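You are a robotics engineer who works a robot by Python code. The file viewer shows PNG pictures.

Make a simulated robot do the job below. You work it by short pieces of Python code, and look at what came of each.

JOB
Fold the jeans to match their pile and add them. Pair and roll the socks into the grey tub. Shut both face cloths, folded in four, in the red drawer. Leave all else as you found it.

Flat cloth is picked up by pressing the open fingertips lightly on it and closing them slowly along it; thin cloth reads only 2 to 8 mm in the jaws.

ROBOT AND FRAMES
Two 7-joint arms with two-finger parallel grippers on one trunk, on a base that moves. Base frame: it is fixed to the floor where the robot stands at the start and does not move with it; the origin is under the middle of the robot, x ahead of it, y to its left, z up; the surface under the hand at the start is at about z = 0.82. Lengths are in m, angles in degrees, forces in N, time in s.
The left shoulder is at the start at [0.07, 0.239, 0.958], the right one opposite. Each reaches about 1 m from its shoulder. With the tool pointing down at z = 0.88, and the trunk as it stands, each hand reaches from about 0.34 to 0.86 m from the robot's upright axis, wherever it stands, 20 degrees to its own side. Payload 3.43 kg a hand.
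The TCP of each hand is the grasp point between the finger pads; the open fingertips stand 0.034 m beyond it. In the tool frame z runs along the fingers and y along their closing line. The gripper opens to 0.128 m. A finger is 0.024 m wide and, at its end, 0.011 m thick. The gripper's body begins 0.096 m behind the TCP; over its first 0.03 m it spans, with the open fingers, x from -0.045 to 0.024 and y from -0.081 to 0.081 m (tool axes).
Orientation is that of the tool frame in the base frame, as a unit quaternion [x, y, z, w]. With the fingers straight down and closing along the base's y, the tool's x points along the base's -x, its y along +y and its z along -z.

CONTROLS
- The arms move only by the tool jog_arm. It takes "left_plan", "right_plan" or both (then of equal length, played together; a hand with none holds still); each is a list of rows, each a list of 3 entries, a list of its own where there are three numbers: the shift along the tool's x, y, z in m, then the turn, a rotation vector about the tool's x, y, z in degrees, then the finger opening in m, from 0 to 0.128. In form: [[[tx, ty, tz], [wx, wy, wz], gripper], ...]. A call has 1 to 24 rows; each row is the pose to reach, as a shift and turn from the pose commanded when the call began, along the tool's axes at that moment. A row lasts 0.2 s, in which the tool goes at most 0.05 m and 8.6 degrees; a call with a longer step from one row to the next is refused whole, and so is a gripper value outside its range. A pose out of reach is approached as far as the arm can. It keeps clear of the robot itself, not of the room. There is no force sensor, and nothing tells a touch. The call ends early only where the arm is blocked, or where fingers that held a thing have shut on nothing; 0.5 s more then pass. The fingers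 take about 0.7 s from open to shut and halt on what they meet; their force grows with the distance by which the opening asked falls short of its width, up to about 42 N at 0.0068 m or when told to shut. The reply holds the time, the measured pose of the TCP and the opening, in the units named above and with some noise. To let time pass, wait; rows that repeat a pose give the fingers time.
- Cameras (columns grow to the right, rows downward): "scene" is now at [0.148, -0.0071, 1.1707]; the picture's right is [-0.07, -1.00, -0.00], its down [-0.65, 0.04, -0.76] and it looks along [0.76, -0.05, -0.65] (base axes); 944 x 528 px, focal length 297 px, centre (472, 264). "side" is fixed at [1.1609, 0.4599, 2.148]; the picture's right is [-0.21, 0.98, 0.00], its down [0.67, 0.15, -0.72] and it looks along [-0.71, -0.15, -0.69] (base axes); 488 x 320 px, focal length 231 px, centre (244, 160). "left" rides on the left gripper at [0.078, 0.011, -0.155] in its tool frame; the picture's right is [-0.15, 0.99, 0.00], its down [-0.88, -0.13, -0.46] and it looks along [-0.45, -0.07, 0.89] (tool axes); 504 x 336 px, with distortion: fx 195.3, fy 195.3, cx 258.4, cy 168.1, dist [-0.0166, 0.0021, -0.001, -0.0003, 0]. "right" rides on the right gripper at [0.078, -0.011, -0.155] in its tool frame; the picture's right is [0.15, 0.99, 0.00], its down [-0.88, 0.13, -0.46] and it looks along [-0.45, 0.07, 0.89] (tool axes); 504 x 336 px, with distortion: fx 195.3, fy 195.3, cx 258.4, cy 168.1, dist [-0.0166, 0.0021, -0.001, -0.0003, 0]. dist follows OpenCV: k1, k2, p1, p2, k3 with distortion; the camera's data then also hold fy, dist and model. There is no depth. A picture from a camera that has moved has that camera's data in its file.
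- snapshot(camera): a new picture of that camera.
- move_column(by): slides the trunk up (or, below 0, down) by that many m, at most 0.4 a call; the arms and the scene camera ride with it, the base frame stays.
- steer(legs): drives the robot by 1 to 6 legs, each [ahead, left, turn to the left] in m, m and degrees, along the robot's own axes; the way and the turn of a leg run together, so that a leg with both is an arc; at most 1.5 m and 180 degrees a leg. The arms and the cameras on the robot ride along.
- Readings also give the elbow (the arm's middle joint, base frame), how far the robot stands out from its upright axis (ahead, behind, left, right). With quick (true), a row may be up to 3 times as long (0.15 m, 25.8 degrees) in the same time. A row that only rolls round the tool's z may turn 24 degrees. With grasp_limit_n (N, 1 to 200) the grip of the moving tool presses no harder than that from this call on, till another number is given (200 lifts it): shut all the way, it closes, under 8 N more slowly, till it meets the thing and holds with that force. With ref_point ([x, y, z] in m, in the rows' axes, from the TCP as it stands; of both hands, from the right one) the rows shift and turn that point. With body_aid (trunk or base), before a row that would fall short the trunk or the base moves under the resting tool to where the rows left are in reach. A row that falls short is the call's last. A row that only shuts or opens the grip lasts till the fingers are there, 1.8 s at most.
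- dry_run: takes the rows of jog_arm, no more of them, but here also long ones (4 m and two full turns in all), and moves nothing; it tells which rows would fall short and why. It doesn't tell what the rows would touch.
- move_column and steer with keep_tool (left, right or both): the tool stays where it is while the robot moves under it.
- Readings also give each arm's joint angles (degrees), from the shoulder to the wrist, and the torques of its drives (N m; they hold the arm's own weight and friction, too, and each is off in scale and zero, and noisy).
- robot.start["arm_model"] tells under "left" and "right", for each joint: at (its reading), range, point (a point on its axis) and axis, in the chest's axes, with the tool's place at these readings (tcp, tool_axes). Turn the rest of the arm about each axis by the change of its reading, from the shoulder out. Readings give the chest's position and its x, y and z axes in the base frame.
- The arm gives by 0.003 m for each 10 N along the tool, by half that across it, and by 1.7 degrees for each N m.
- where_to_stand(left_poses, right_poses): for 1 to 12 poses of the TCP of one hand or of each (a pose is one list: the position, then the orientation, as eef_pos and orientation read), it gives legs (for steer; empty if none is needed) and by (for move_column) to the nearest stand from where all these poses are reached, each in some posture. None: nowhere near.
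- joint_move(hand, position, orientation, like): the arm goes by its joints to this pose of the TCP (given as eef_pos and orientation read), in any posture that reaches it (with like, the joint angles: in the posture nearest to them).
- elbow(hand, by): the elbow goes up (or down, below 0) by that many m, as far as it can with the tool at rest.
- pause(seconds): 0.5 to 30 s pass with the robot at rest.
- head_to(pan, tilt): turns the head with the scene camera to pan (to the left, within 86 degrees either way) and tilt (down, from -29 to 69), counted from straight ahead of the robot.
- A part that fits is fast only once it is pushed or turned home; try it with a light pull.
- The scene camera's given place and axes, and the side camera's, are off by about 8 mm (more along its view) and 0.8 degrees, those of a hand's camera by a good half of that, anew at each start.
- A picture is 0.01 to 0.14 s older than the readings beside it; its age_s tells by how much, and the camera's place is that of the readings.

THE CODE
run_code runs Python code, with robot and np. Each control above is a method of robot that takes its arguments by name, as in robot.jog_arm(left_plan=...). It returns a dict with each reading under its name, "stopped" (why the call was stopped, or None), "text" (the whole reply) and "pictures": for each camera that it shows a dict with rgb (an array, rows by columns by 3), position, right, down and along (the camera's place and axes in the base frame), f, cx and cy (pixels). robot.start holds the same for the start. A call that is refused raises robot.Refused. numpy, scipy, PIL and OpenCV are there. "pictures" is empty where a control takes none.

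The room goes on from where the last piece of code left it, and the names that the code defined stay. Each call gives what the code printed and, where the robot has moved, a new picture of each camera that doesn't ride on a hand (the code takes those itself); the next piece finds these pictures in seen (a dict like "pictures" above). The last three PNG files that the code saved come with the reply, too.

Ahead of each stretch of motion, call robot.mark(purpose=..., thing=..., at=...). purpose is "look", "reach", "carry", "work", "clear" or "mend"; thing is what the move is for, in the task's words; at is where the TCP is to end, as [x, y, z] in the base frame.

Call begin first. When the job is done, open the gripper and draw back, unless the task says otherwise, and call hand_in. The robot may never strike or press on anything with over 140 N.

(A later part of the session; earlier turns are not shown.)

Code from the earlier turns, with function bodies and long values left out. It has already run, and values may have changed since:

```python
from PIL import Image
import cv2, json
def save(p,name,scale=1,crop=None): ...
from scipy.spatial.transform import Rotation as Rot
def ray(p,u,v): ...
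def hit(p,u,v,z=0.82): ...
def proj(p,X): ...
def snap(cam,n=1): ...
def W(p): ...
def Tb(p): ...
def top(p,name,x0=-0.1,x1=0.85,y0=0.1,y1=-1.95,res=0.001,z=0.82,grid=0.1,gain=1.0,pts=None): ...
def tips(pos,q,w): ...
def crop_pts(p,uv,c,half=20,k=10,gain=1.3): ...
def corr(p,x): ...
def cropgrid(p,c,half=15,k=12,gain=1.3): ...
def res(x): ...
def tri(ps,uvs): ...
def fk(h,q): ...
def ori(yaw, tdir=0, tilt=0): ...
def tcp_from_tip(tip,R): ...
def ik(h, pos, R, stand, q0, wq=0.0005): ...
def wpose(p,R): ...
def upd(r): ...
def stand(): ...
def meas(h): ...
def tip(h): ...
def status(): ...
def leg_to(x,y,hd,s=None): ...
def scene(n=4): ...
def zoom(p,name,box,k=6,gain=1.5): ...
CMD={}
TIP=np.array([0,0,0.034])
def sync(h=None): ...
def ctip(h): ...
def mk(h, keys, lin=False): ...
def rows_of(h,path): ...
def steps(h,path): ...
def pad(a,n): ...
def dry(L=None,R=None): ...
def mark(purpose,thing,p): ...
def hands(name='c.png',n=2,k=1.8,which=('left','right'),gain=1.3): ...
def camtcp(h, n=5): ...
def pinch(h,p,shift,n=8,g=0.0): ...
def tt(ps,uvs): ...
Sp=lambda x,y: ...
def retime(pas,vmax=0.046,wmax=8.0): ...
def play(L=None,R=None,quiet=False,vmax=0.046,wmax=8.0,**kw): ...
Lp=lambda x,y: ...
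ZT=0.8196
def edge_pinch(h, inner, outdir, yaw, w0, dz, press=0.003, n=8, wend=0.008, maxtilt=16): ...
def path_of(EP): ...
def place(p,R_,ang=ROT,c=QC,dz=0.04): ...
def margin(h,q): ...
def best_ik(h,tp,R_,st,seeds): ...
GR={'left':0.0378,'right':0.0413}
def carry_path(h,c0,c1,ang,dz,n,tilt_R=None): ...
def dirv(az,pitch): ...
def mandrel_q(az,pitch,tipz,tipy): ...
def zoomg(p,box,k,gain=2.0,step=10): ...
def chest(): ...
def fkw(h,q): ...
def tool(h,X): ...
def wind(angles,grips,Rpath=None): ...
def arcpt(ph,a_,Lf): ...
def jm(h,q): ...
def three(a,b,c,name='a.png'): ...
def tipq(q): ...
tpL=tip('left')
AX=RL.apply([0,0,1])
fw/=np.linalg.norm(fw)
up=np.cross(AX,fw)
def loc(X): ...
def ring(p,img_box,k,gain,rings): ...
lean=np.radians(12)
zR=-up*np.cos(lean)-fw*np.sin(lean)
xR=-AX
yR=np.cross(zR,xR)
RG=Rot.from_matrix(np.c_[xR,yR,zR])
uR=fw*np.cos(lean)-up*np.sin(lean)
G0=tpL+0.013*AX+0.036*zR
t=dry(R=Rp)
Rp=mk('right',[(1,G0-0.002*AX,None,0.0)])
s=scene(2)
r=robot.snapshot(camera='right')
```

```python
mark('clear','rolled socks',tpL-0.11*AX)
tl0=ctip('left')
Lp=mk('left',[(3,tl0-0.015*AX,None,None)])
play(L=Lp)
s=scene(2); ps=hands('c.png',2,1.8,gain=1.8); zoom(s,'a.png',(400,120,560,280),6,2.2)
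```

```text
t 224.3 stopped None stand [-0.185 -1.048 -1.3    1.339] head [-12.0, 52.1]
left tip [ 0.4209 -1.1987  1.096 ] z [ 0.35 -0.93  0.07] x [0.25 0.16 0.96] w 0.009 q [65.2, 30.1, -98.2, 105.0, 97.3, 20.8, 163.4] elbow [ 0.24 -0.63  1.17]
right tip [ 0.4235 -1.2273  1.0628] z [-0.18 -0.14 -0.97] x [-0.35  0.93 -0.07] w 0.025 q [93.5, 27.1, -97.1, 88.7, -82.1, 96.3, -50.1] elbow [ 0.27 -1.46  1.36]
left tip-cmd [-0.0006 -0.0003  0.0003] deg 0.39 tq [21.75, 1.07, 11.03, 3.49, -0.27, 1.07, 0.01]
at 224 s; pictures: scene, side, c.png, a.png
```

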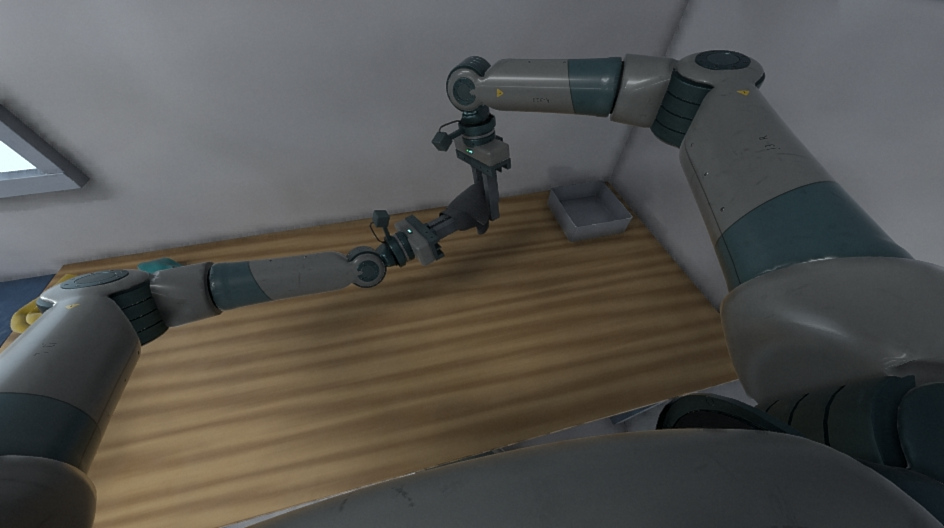

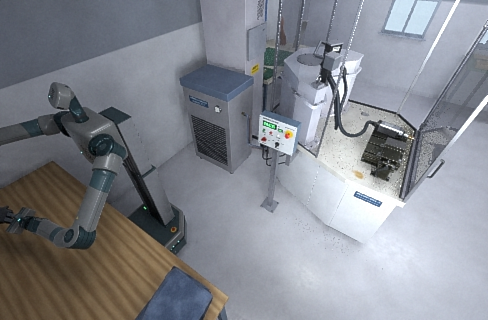

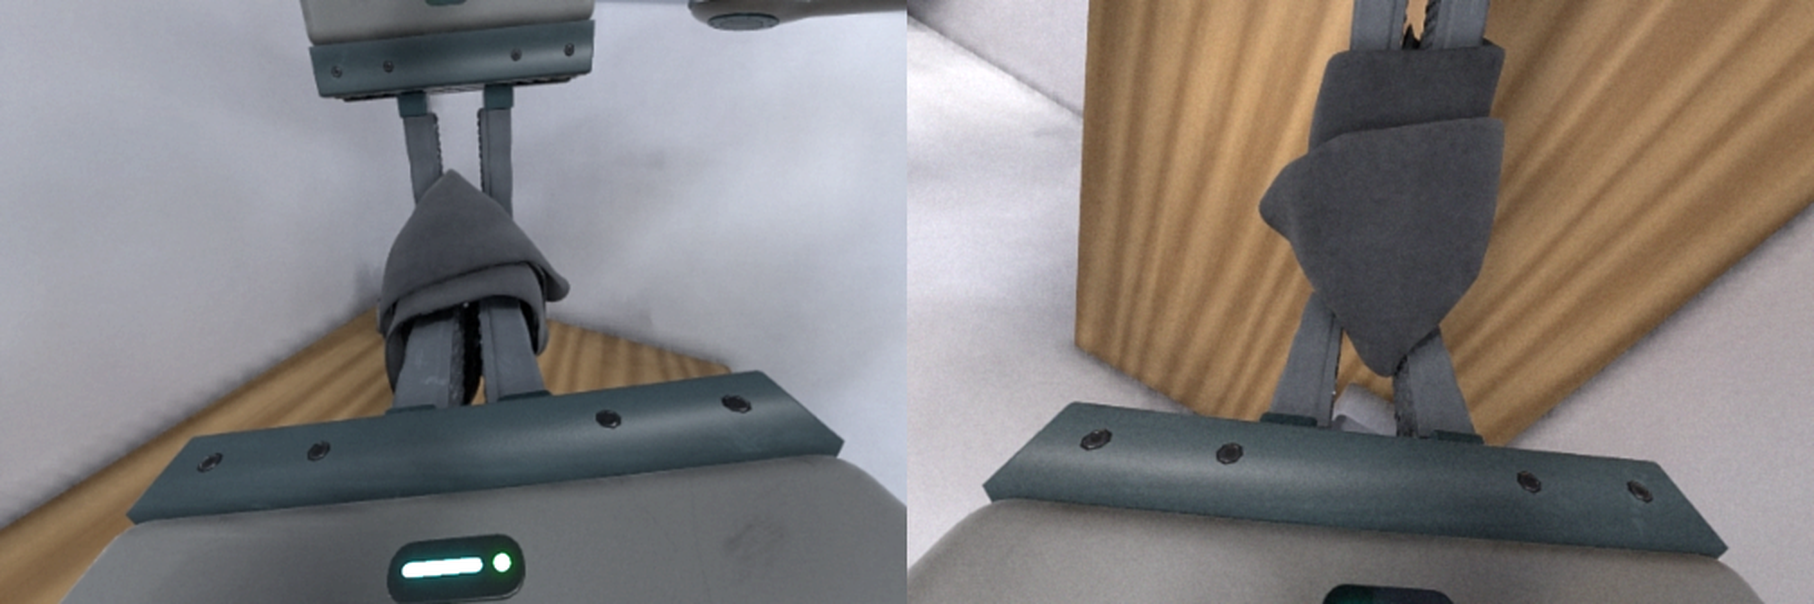

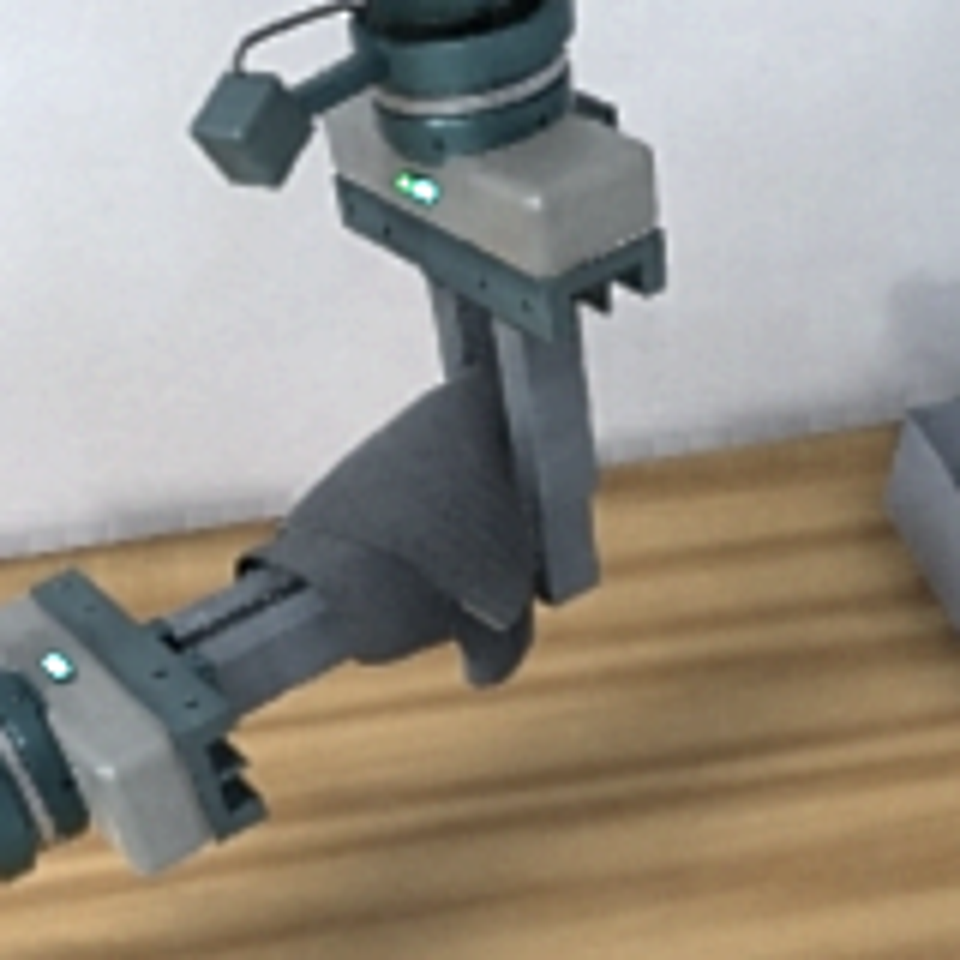

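```python
mark('reach','rolled socks',ctip('right'))
Rp=mk('right',[(1,None,None,0.0)])
r=upd(robot.jog_arm(right_plan=rows_of('right',Rp),grasp_limit_n=16))
status()
s=scene(2); ps=hands('c.png',2,1.8,gain=1.8); zoom(s,'a.png',(400,120,560,280),6,2.2)
zoom(ps['right'],'b.png',(180,0,380,260),4,3.0)
```

```text
t 225.3 stopped None stand [-0.185 -1.048 -1.3    1.339] head [-12.0, 52.1]
left tip [ 0.4204 -1.1986  1.0959] z [ 0.35 -0.93  0.07] x [0.25 0.16 0.96] w 0.009 q [65.2, 30.1, -98.2, 105.0, 97.2, 20.8, 163.4] elbow [ 0.24 -0.63  1.17]
right tip [ 0.4238 -1.2271  1.0629] z [-0.18 -0.13 -0.98] x [-0.35  0.93 -0.07] w 0.0082 q [93.5, 27.1, -97.1, 88.6, -82.1, 96.3, -50.1] elbow [ 0.27 -1.46  1.36]
at 226 s; pictures: scene, side, c.png, a.png, b.png
```

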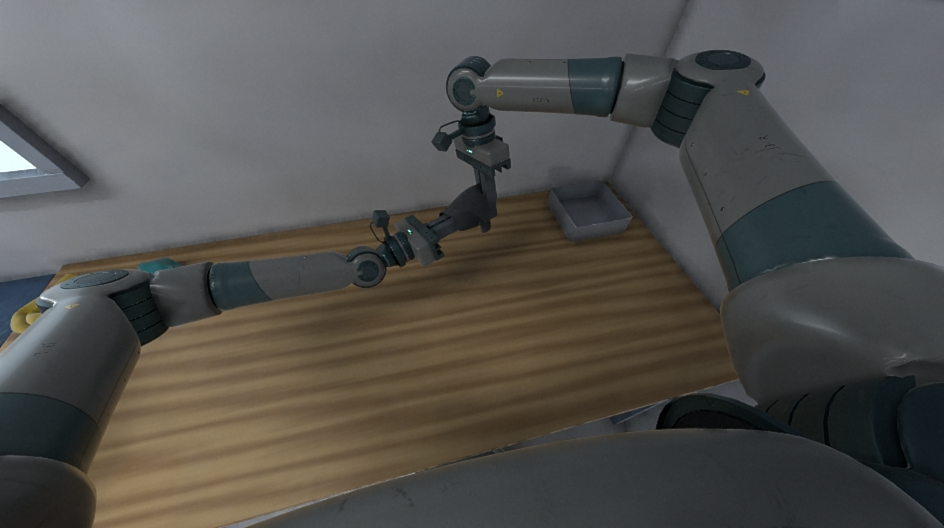

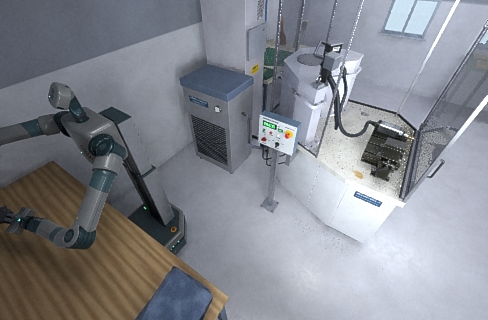

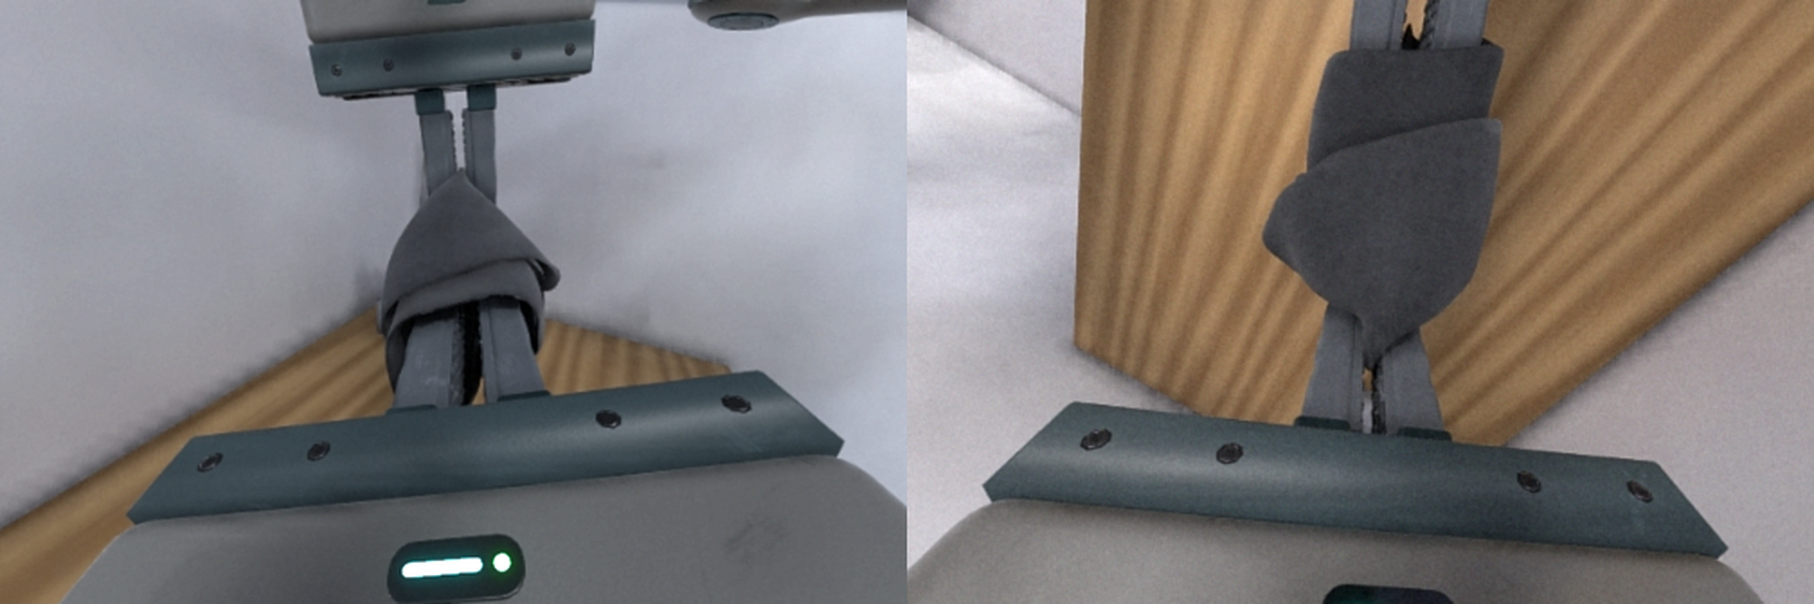

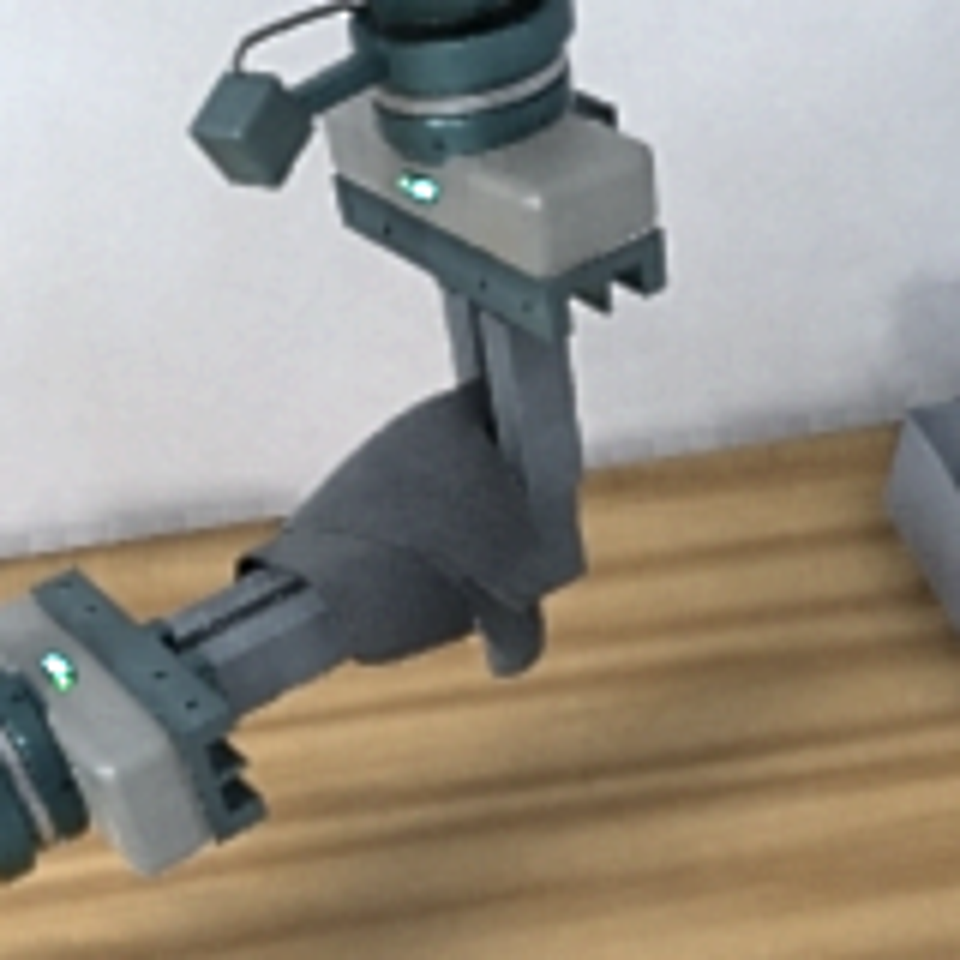

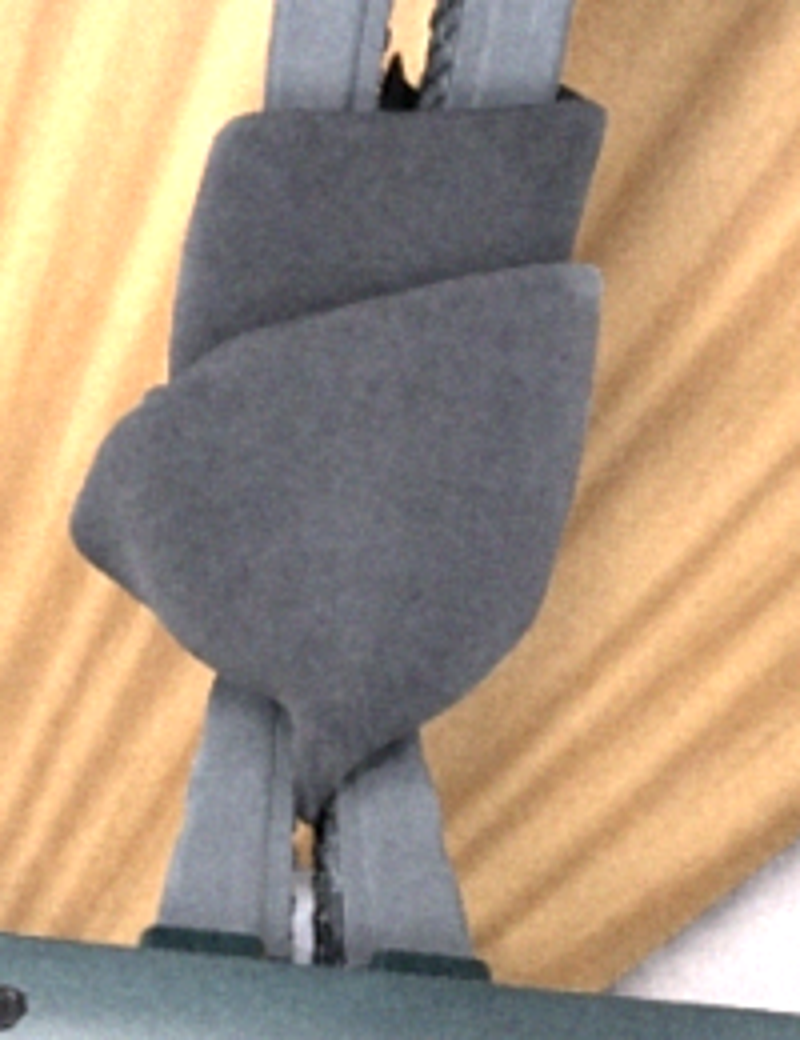

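```python
mark('clear','rolled socks',tpL-0.11*AX)
Lp=mk('left',[(3,tl0-0.027*AX,None,None)])
play(L=Lp)
s=scene(2); ps=hands('c.png',2,1.8,gain=1.8); zoom(s,'a.png',(400,120,560,280),6,2.2)
```

```text
t 226.8 stopped None stand [-0.185 -1.048 -1.3    1.339] head [-12.0, 52.1]
left tip [ 0.4172 -1.1881  1.0952] z [ 0.35 -0.93  0.07] x [0.25 0.16 0.96] w 0.009 q [64.9, 31.6, -98.1, 106.0, 95.7, 20.7, 164.4] elbow [ 0.24 -0.62  1.17]
right tip [ 0.424  -1.2265  1.0631] z [-0.17 -0.14 -0.97] x [-0.35  0.93 -0.07] w 0.0051 q [93.5, 27.0, -97.1, 88.7, -82.2, 96.3, -50.0] elbow [ 0.27 -1.46  1.36]
left tip-cmd [-0.0001 -0.0008  0.0003] deg 0.39 tq [21.24, 2.53, 10.78, 3.22, -0.39, 1.02, 0.16]
at 227 s; pictures: scene, side, c.png, a.png
```

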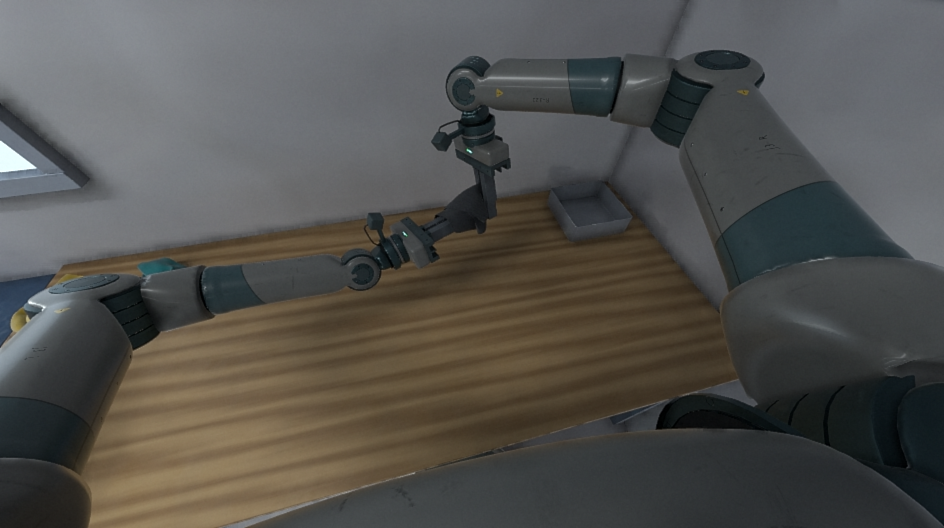

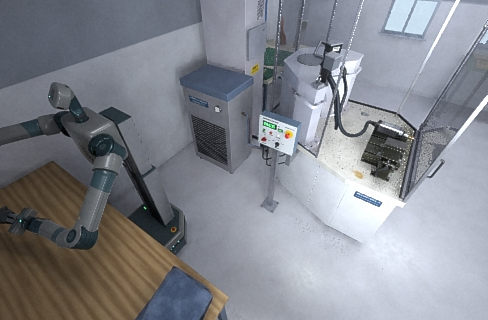

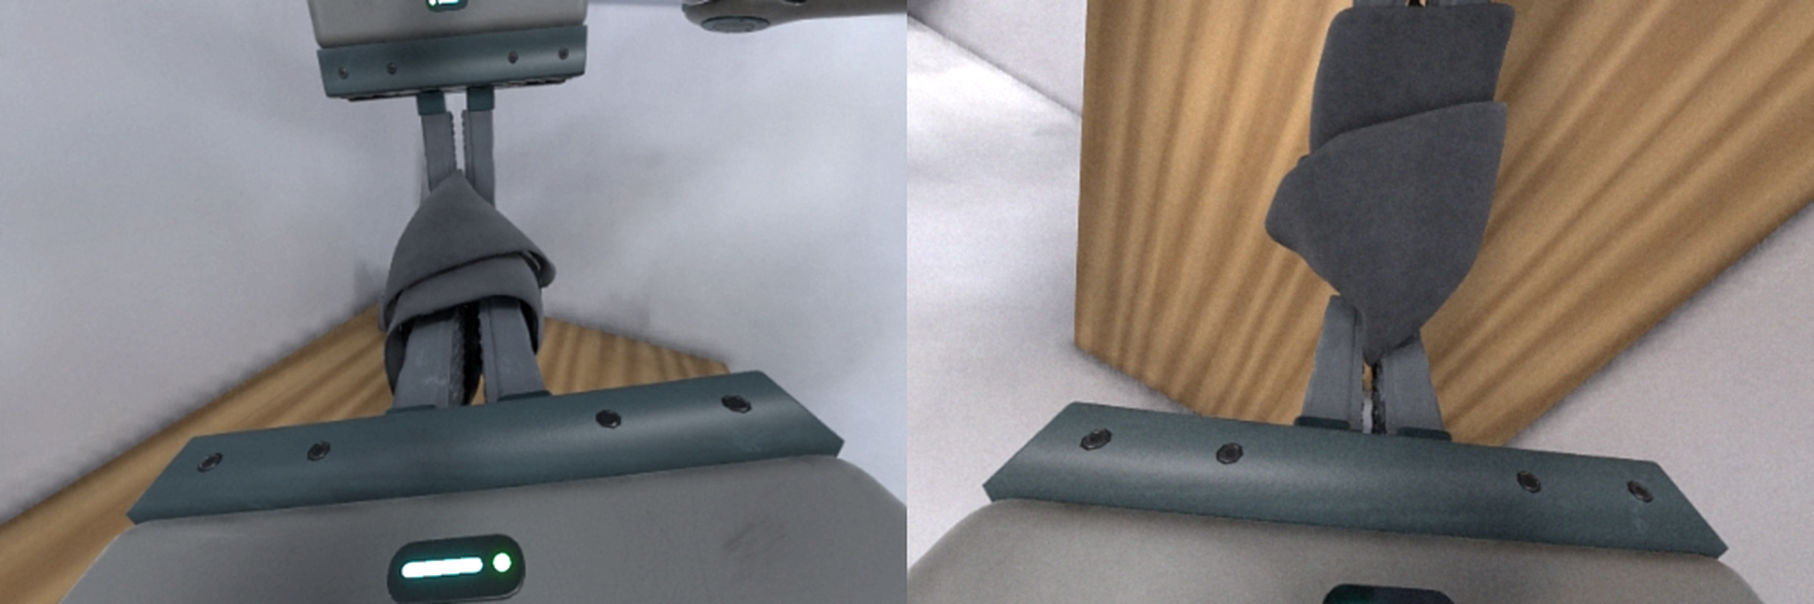

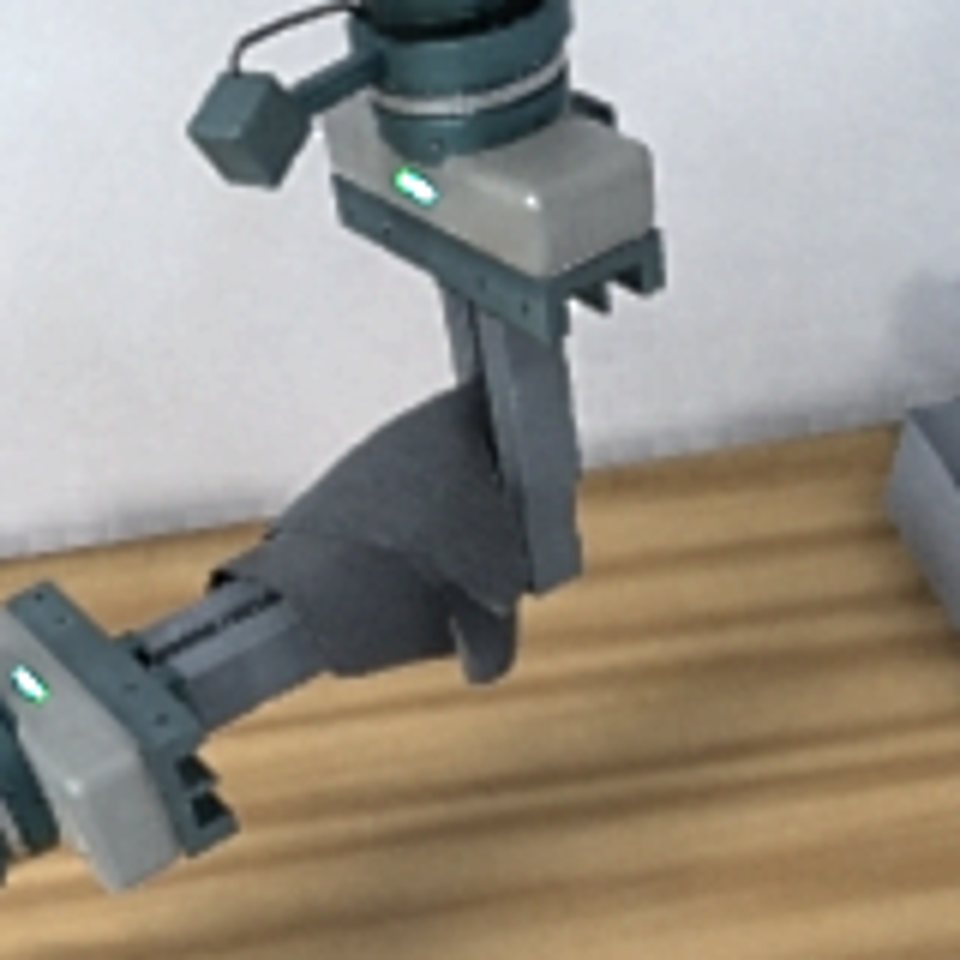

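```python
mark('mend','rolled socks',tl0)
Lp=mk('left',[(4,tl0+0.002*AX,None,0.009),(2,None,None,0.018),(1,None,None,0.018),(2,None,None,0.0125)],lin=True)
play(L=Lp)
s=scene(2); ps=hands('c.png',2,1.8,gain=1.8); zoom(s,'a.png',(400,120,560,280),6,2.2)
```

```text
t 229.1 stopped None stand [-0.185 -1.048 -1.3    1.338] head [-12.0, 52.1]
left tip [ 0.4249 -1.2102  1.0963] z [ 0.35 -0.94  0.07] x [0.25 0.16 0.96] w 0.0105 q [65.5, 28.5, -98.2, 103.5, 97.1, 20.9, 164.0] elbow [ 0.25 -0.64  1.17]
right tip [ 0.4259 -1.232   1.0629] z [-0.17 -0.14 -0.97] x [-0.35  0.93 -0.07] w 0.0051 q [93.6, 27.4, -97.1, 88.5, -82.4, 96.5, -50.6] elbow [ 0.27 -1.47  1.36]
left tip-cmd [-0.0026  0.0041 -0.0005] deg 0.15 tq [23.58, -3.98, 13.06, 2.81, 0.03, 1.11, 0.05]
at 229 s; pictures: scene, side, c.png, a.png
```

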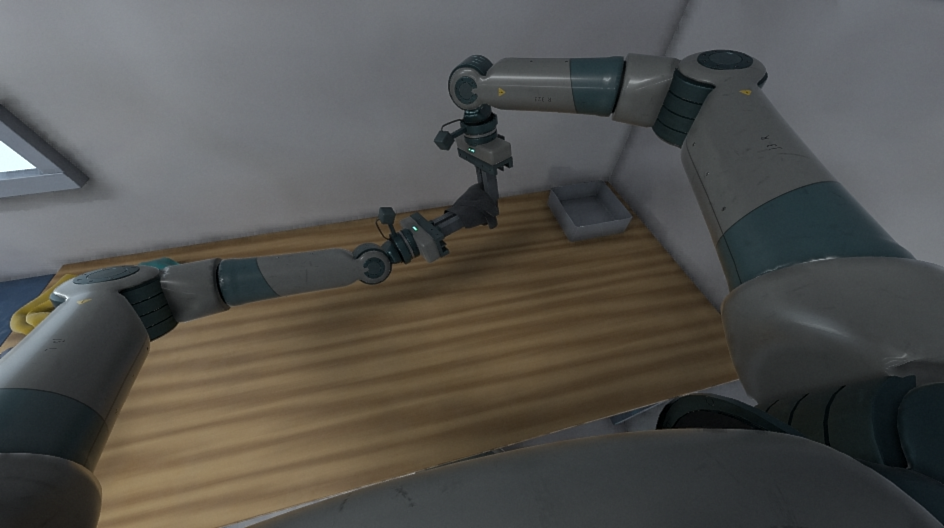

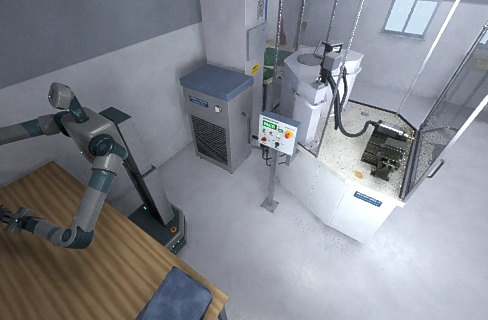

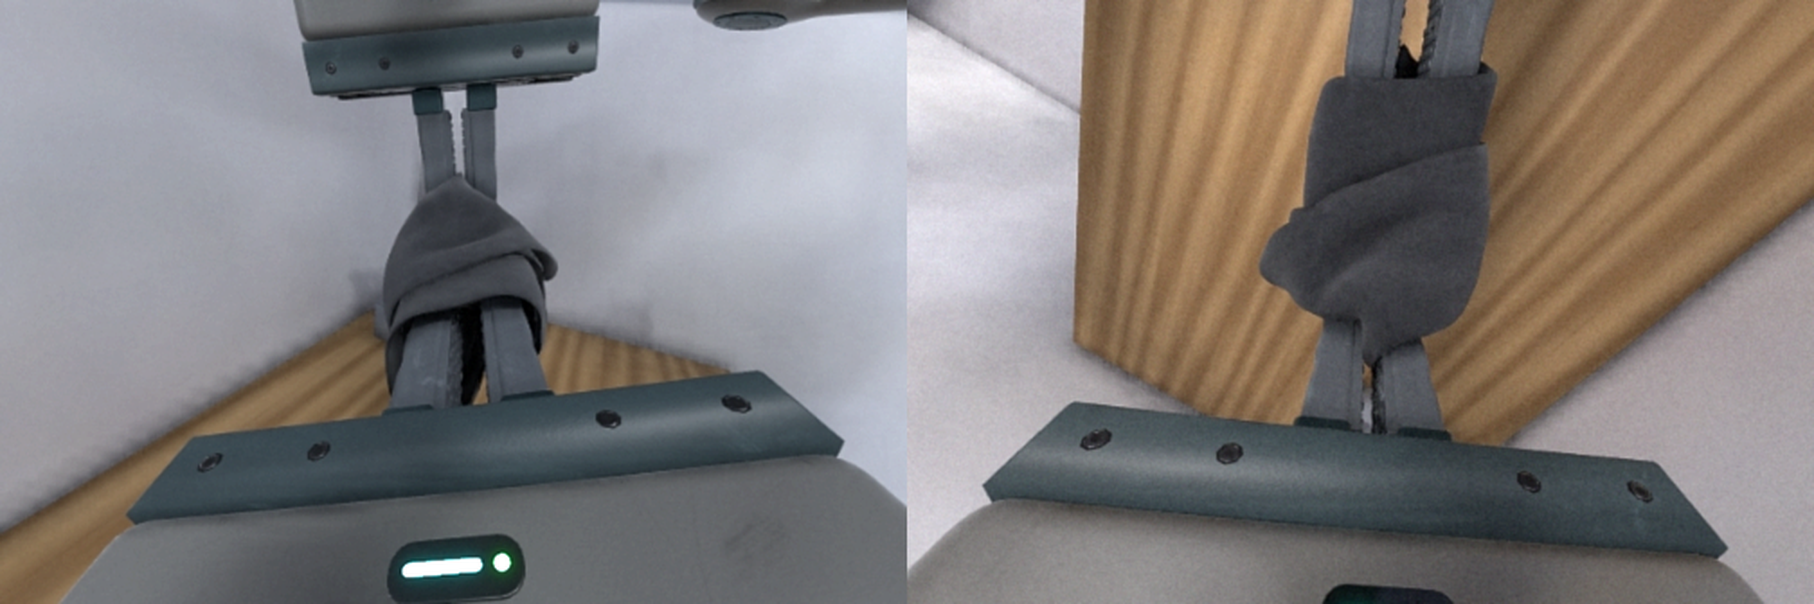

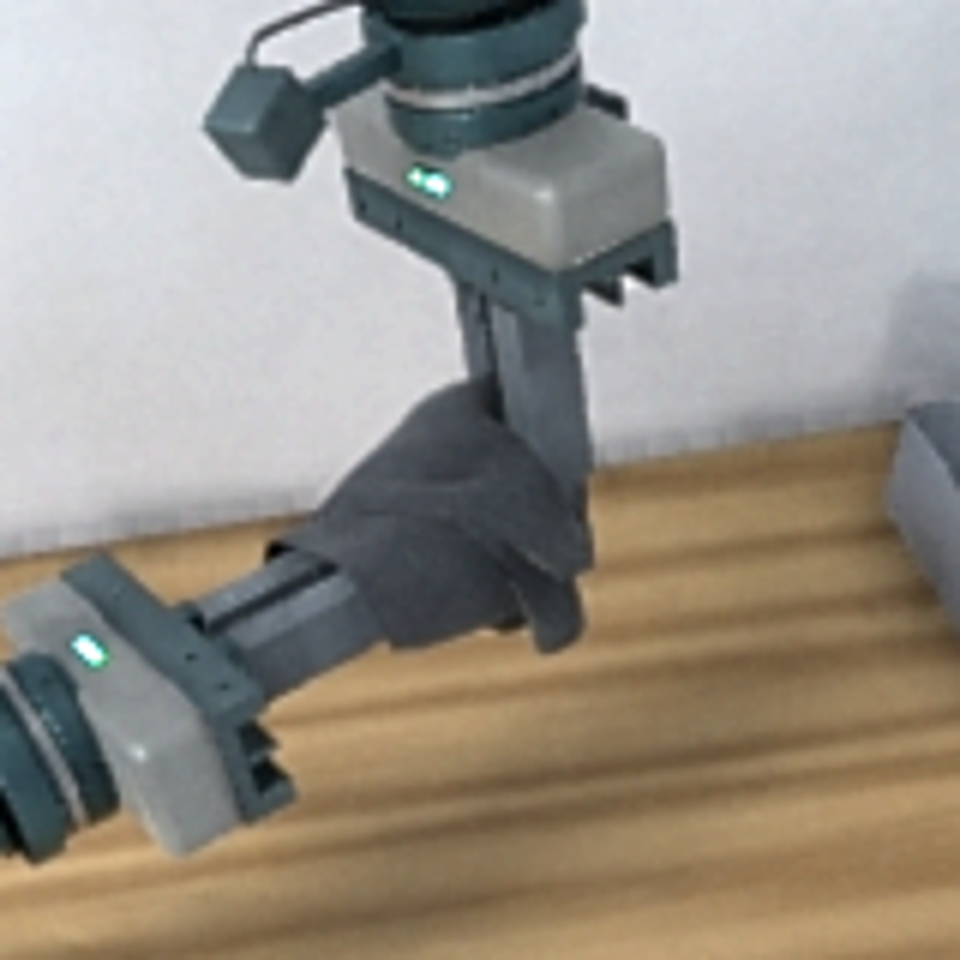

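```python
tl1=tl0-0.012*AX
RL0=CMD['left'][1]; RR0=CMD['right'][1]; tr0=ctip('right')
azA=np.degrees(np.arctan2(AX[1],AX[0])); print(azA)
pit=np.radians(-14); AX2=np.array([np.cos(np.radians(azA))*np.cos(pit),np.sin(np.radians(azA))*np.cos(pit),np.sin(pit)]); up2=np.cross(AX2,fw)
RL1=Rot.from_matrix(np.c_[up2,np.cross(AX2,up2),AX2]); D=RL1*RL0.inv()
T1=np.array([0.42,-1.20,ZT+0.046])
Lp=mk('left',[(2,tl1,None,None)]); Rp=mk('right',[(2,None,None,None)])
n=10
for s_ in np.linspace(0,1,n+1)[1:]:
    e=s_*s_*(3-2*s_)*0.7+0.3*s_; Dq=Rot.from_rotvec(D.as_rotvec()*e); c=tl1+(T1-tl1)*e
    Rl=Dq*RL0; Rr=Dq*RR0; tr=c+Dq.apply(tr0-tl1)
    Lp.append((c-Rl.apply(TIP),Rl,GR['left'])); Rp.append((tr-Rr.apply(TIP),Rr,0.0))
print('right tip end',tr-[0,0,ZT],Rr.apply([0,0,1]))
t=dry(Lp,Rp)
if 'every row' in t:
    mark('mend','rolled socks',T1)
    play(Lp,Rp)
    s=scene(2); ps=hands('c.png',2,1.8,gain=1.8); zoom(s,'a.png',(340,160,580,360),5,2.2)
```

```text
-69.45700243618357
right tip end [ 0.427  -1.2117  0.0062] [-0.0091  0.2552 -0.9668]
left max step [0.029 3.265] rows 12
right max step [0.032 3.265] rows 12
every row is in reach
t 232.4 stopped None stand [-0.185 -1.048 -1.3    1.339] head [-12.0, 52.1]
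left tip [ 0.4193 -1.2     0.8656] z [ 0.35 -0.9  -0.25] x [ 0.09 -0.23  0.97] w 0.0129 q [57.5, 22.6, -106.8, 85.2, 86.2, 16.3, 154.9] elbow [ 0.23 -0.68  1.11]
right tip [ 0.4262 -1.2117  0.8259] z [-0.01  0.26 -0.97] x [-0.35  0.9   0.25] w 0.0047 q [69.4, 35.5, -96.3, 87.4, -96.2, 59.8, -60.6] elbow [ 0.21 -1.52  1.21]
left tip-cmd [-0.0007 -0.     -0.    ] deg 0.51 tq [21.63, 0.78, 9.54, 3.39, -0.11, 1.11, 0.05]
right tip-cmd [-0.0007 -0.      0.0001] deg 0.33 tq [22.18, 1.5, 8.6, 1.76, 0.09, -0.44, 0.0]
at 232 s; pictures: scene, side, c.png, a.png
```

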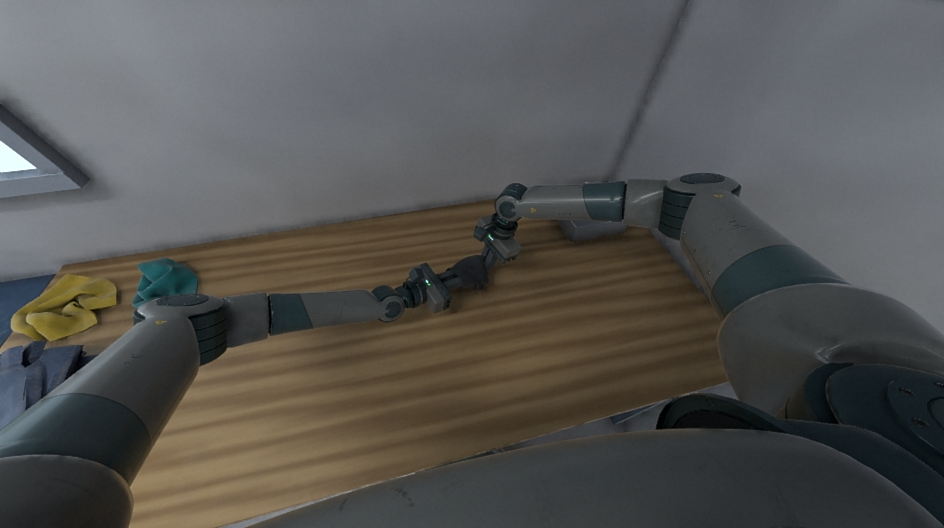

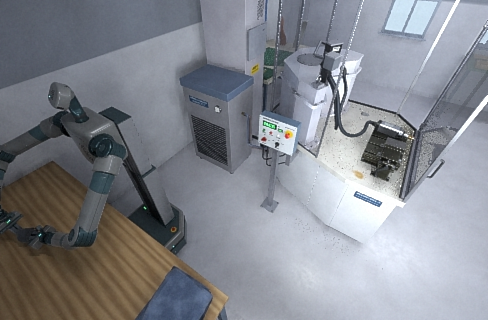

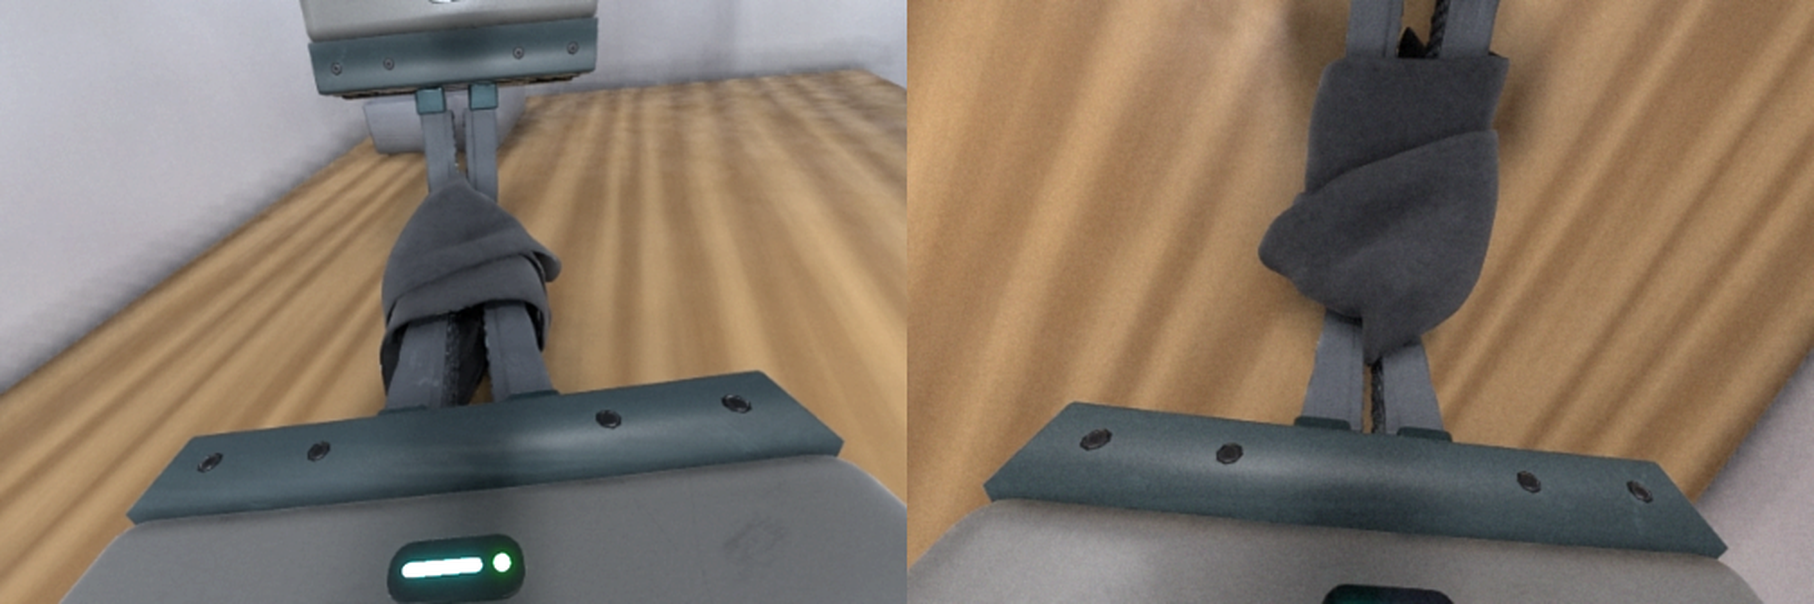

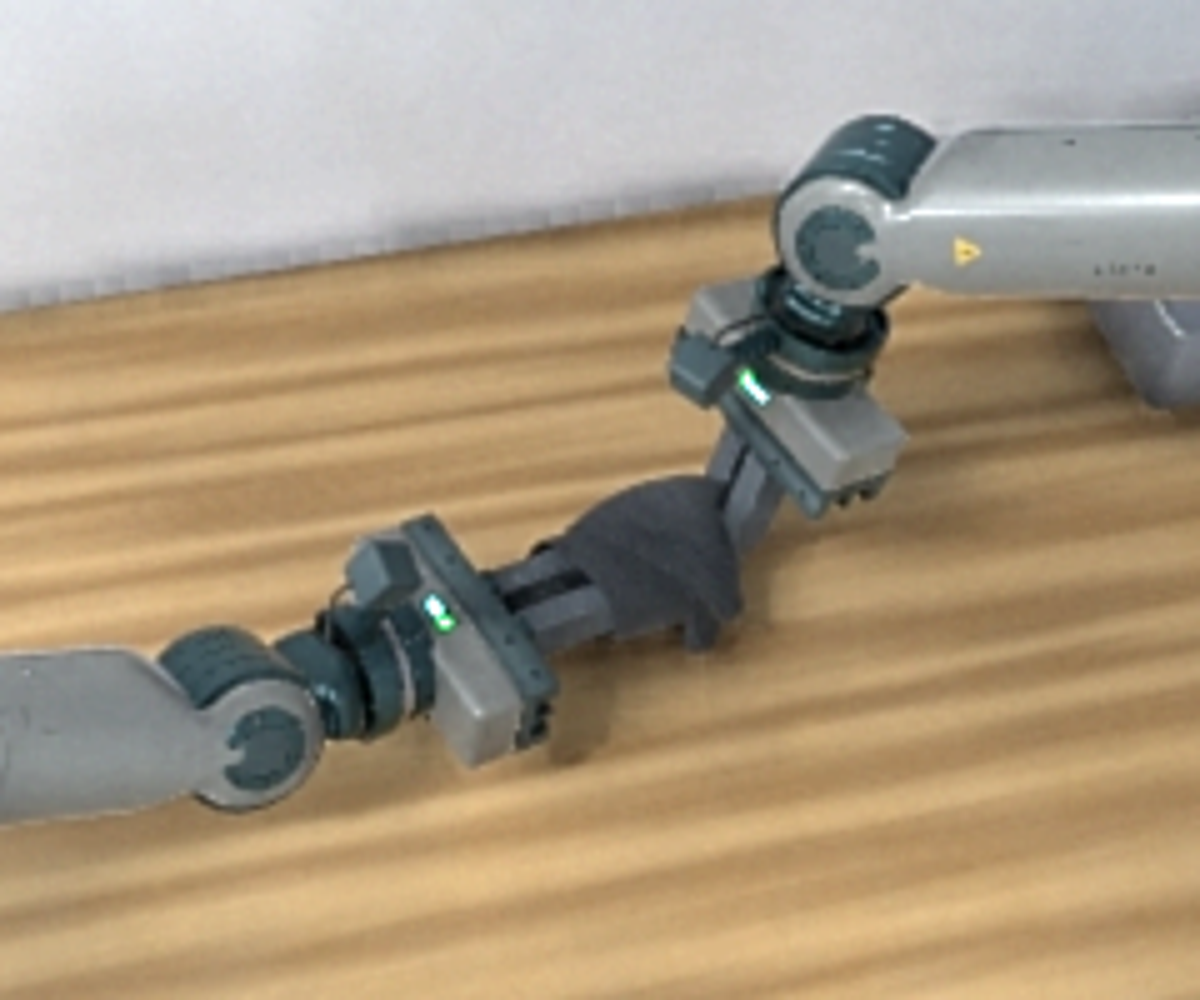

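```python
tpL=tip('left'); RL=meas('left')[1]; AX=RL.apply([0,0,1]); up=RL.apply([1,0,0]); fw=np.cross(up,AX); print(fw)
def gridov(p,box,k,gain,u,alist,flist):
    im=zoom(p,None,box,k,gain).copy()
    for a in alist:
        P=np.array([tpL+a*AX+f*fw+u*up for f in flist]); uv,_=proj(p,W(P)); uv=((uv+0.5-box[:2])*k).astype(np.int32)
        for q in uv: cv2.circle(im,tuple(int(x) for x in q),2,(255,0,0),-1)
        cv2.putText(im,'%.3f'%a,tuple(int(x) for x in uv[-1]),0,0.5,(255,255,0),1)
    return im
fl=np.arange(-0.04,0.041,0.01)
a=gridov(ps['right'],(180,0,380,220),4,2.5,0.012,[-0.09,-0.08,-0.06,-0.04,-0.02,0,0.02],fl)
b=gridov(ps['left'],(170,100,350,298),880/198,2.2,0.012,[-0.12,-0.11,-0.10,-0.09,-0.08,-0.06,-0.04],fl)
Image.fromarray(np.hstack([a[:880],b[:880]])).save('a.png')
```

```text
[0.9342 0.3568 0.0005]
at 232 s; pictures: a.png
```

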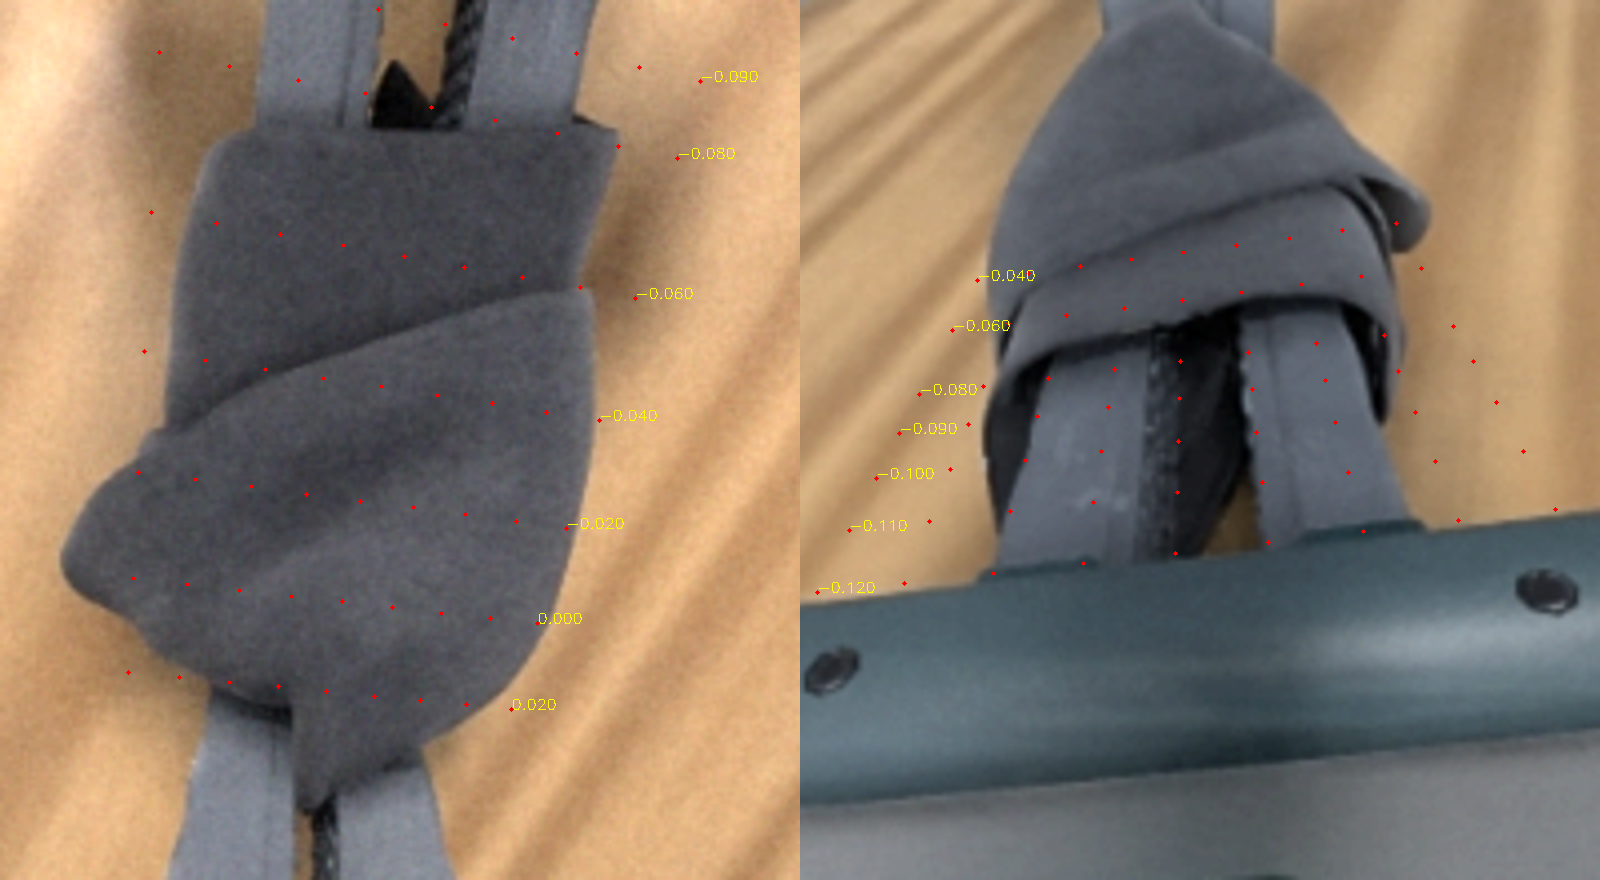

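```python
T2=ctip('left')+np.array([0,0,-0.011])-0.012*fw
RS=Rot.from_matrix(np.c_[-AX,np.cross(-up,-AX),-up])
tr0=ctip('right')
S0=T2-0.104*AX-0.001*fw
Rp=mk('right',[(2,tr0+0.006*AX+0.004*up,None,0.05),(3,tr0+0.01*AX+0.07*up,None,0.075),(2,T2-0.035*AX+0.075*up,RS,0.075),(2,S0+0.045*up,None,0.072),(4,S0-0.026*up,None,0.068)])
Lp=mk('left',[(4,None,None,None),(4,T2,None,None),(5,None,None,None)])
t=dry(Lp,Rp)
if 'every row' in t:
    mark('mend','rolled socks',S0-0.026*up)
    play(Lp,Rp,grasp_limit_n=200)
    s=scene(2); ps=hands('c.png',2,1.8,gain=1.8); zoom(s,'a.png',(340,160,580,360),5,2.2)
```

```text
left max step [0.006 0.   ] rows 13
right max step [0.043 2.36 ] rows 13
every row is in reach
t 236.1 stopped None stand [-0.185 -1.048 -1.3    1.339] head [-12.0, 52.1]
left tip [ 0.4082 -1.2042  0.8549] z [ 0.34 -0.91 -0.25] x [ 0.09 -0.23  0.97] w 0.0129 q [56.5, 21.9, -107.6, 85.0, 88.0, 17.3, 152.5] elbow [ 0.23 -0.69  1.1 ]
right tip [ 0.3693 -1.1038  0.855 ] z [-0.09  0.23 -0.97] x [-0.35  0.9   0.25] w 0.0686 q [72.4, 26.6, -98.7, 94.9, -97.6, 64.4, -44.0] elbow [ 0.25 -1.46  1.21]
left tip-cmd [-0.0006  0.0001  0.0003] deg 0.46 tq [21.77, 0.8, 9.42, 3.53, -0.23, 1.17, 0.0]
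right tip-cmd [-0.0003  0.0007 -0.0002] deg 0.12 tq [22.15, 1.03, 8.53, 2.1, 0.01, -0.33, -0.09]
at 236 s; pictures: scene, side, c.png, a.png
```

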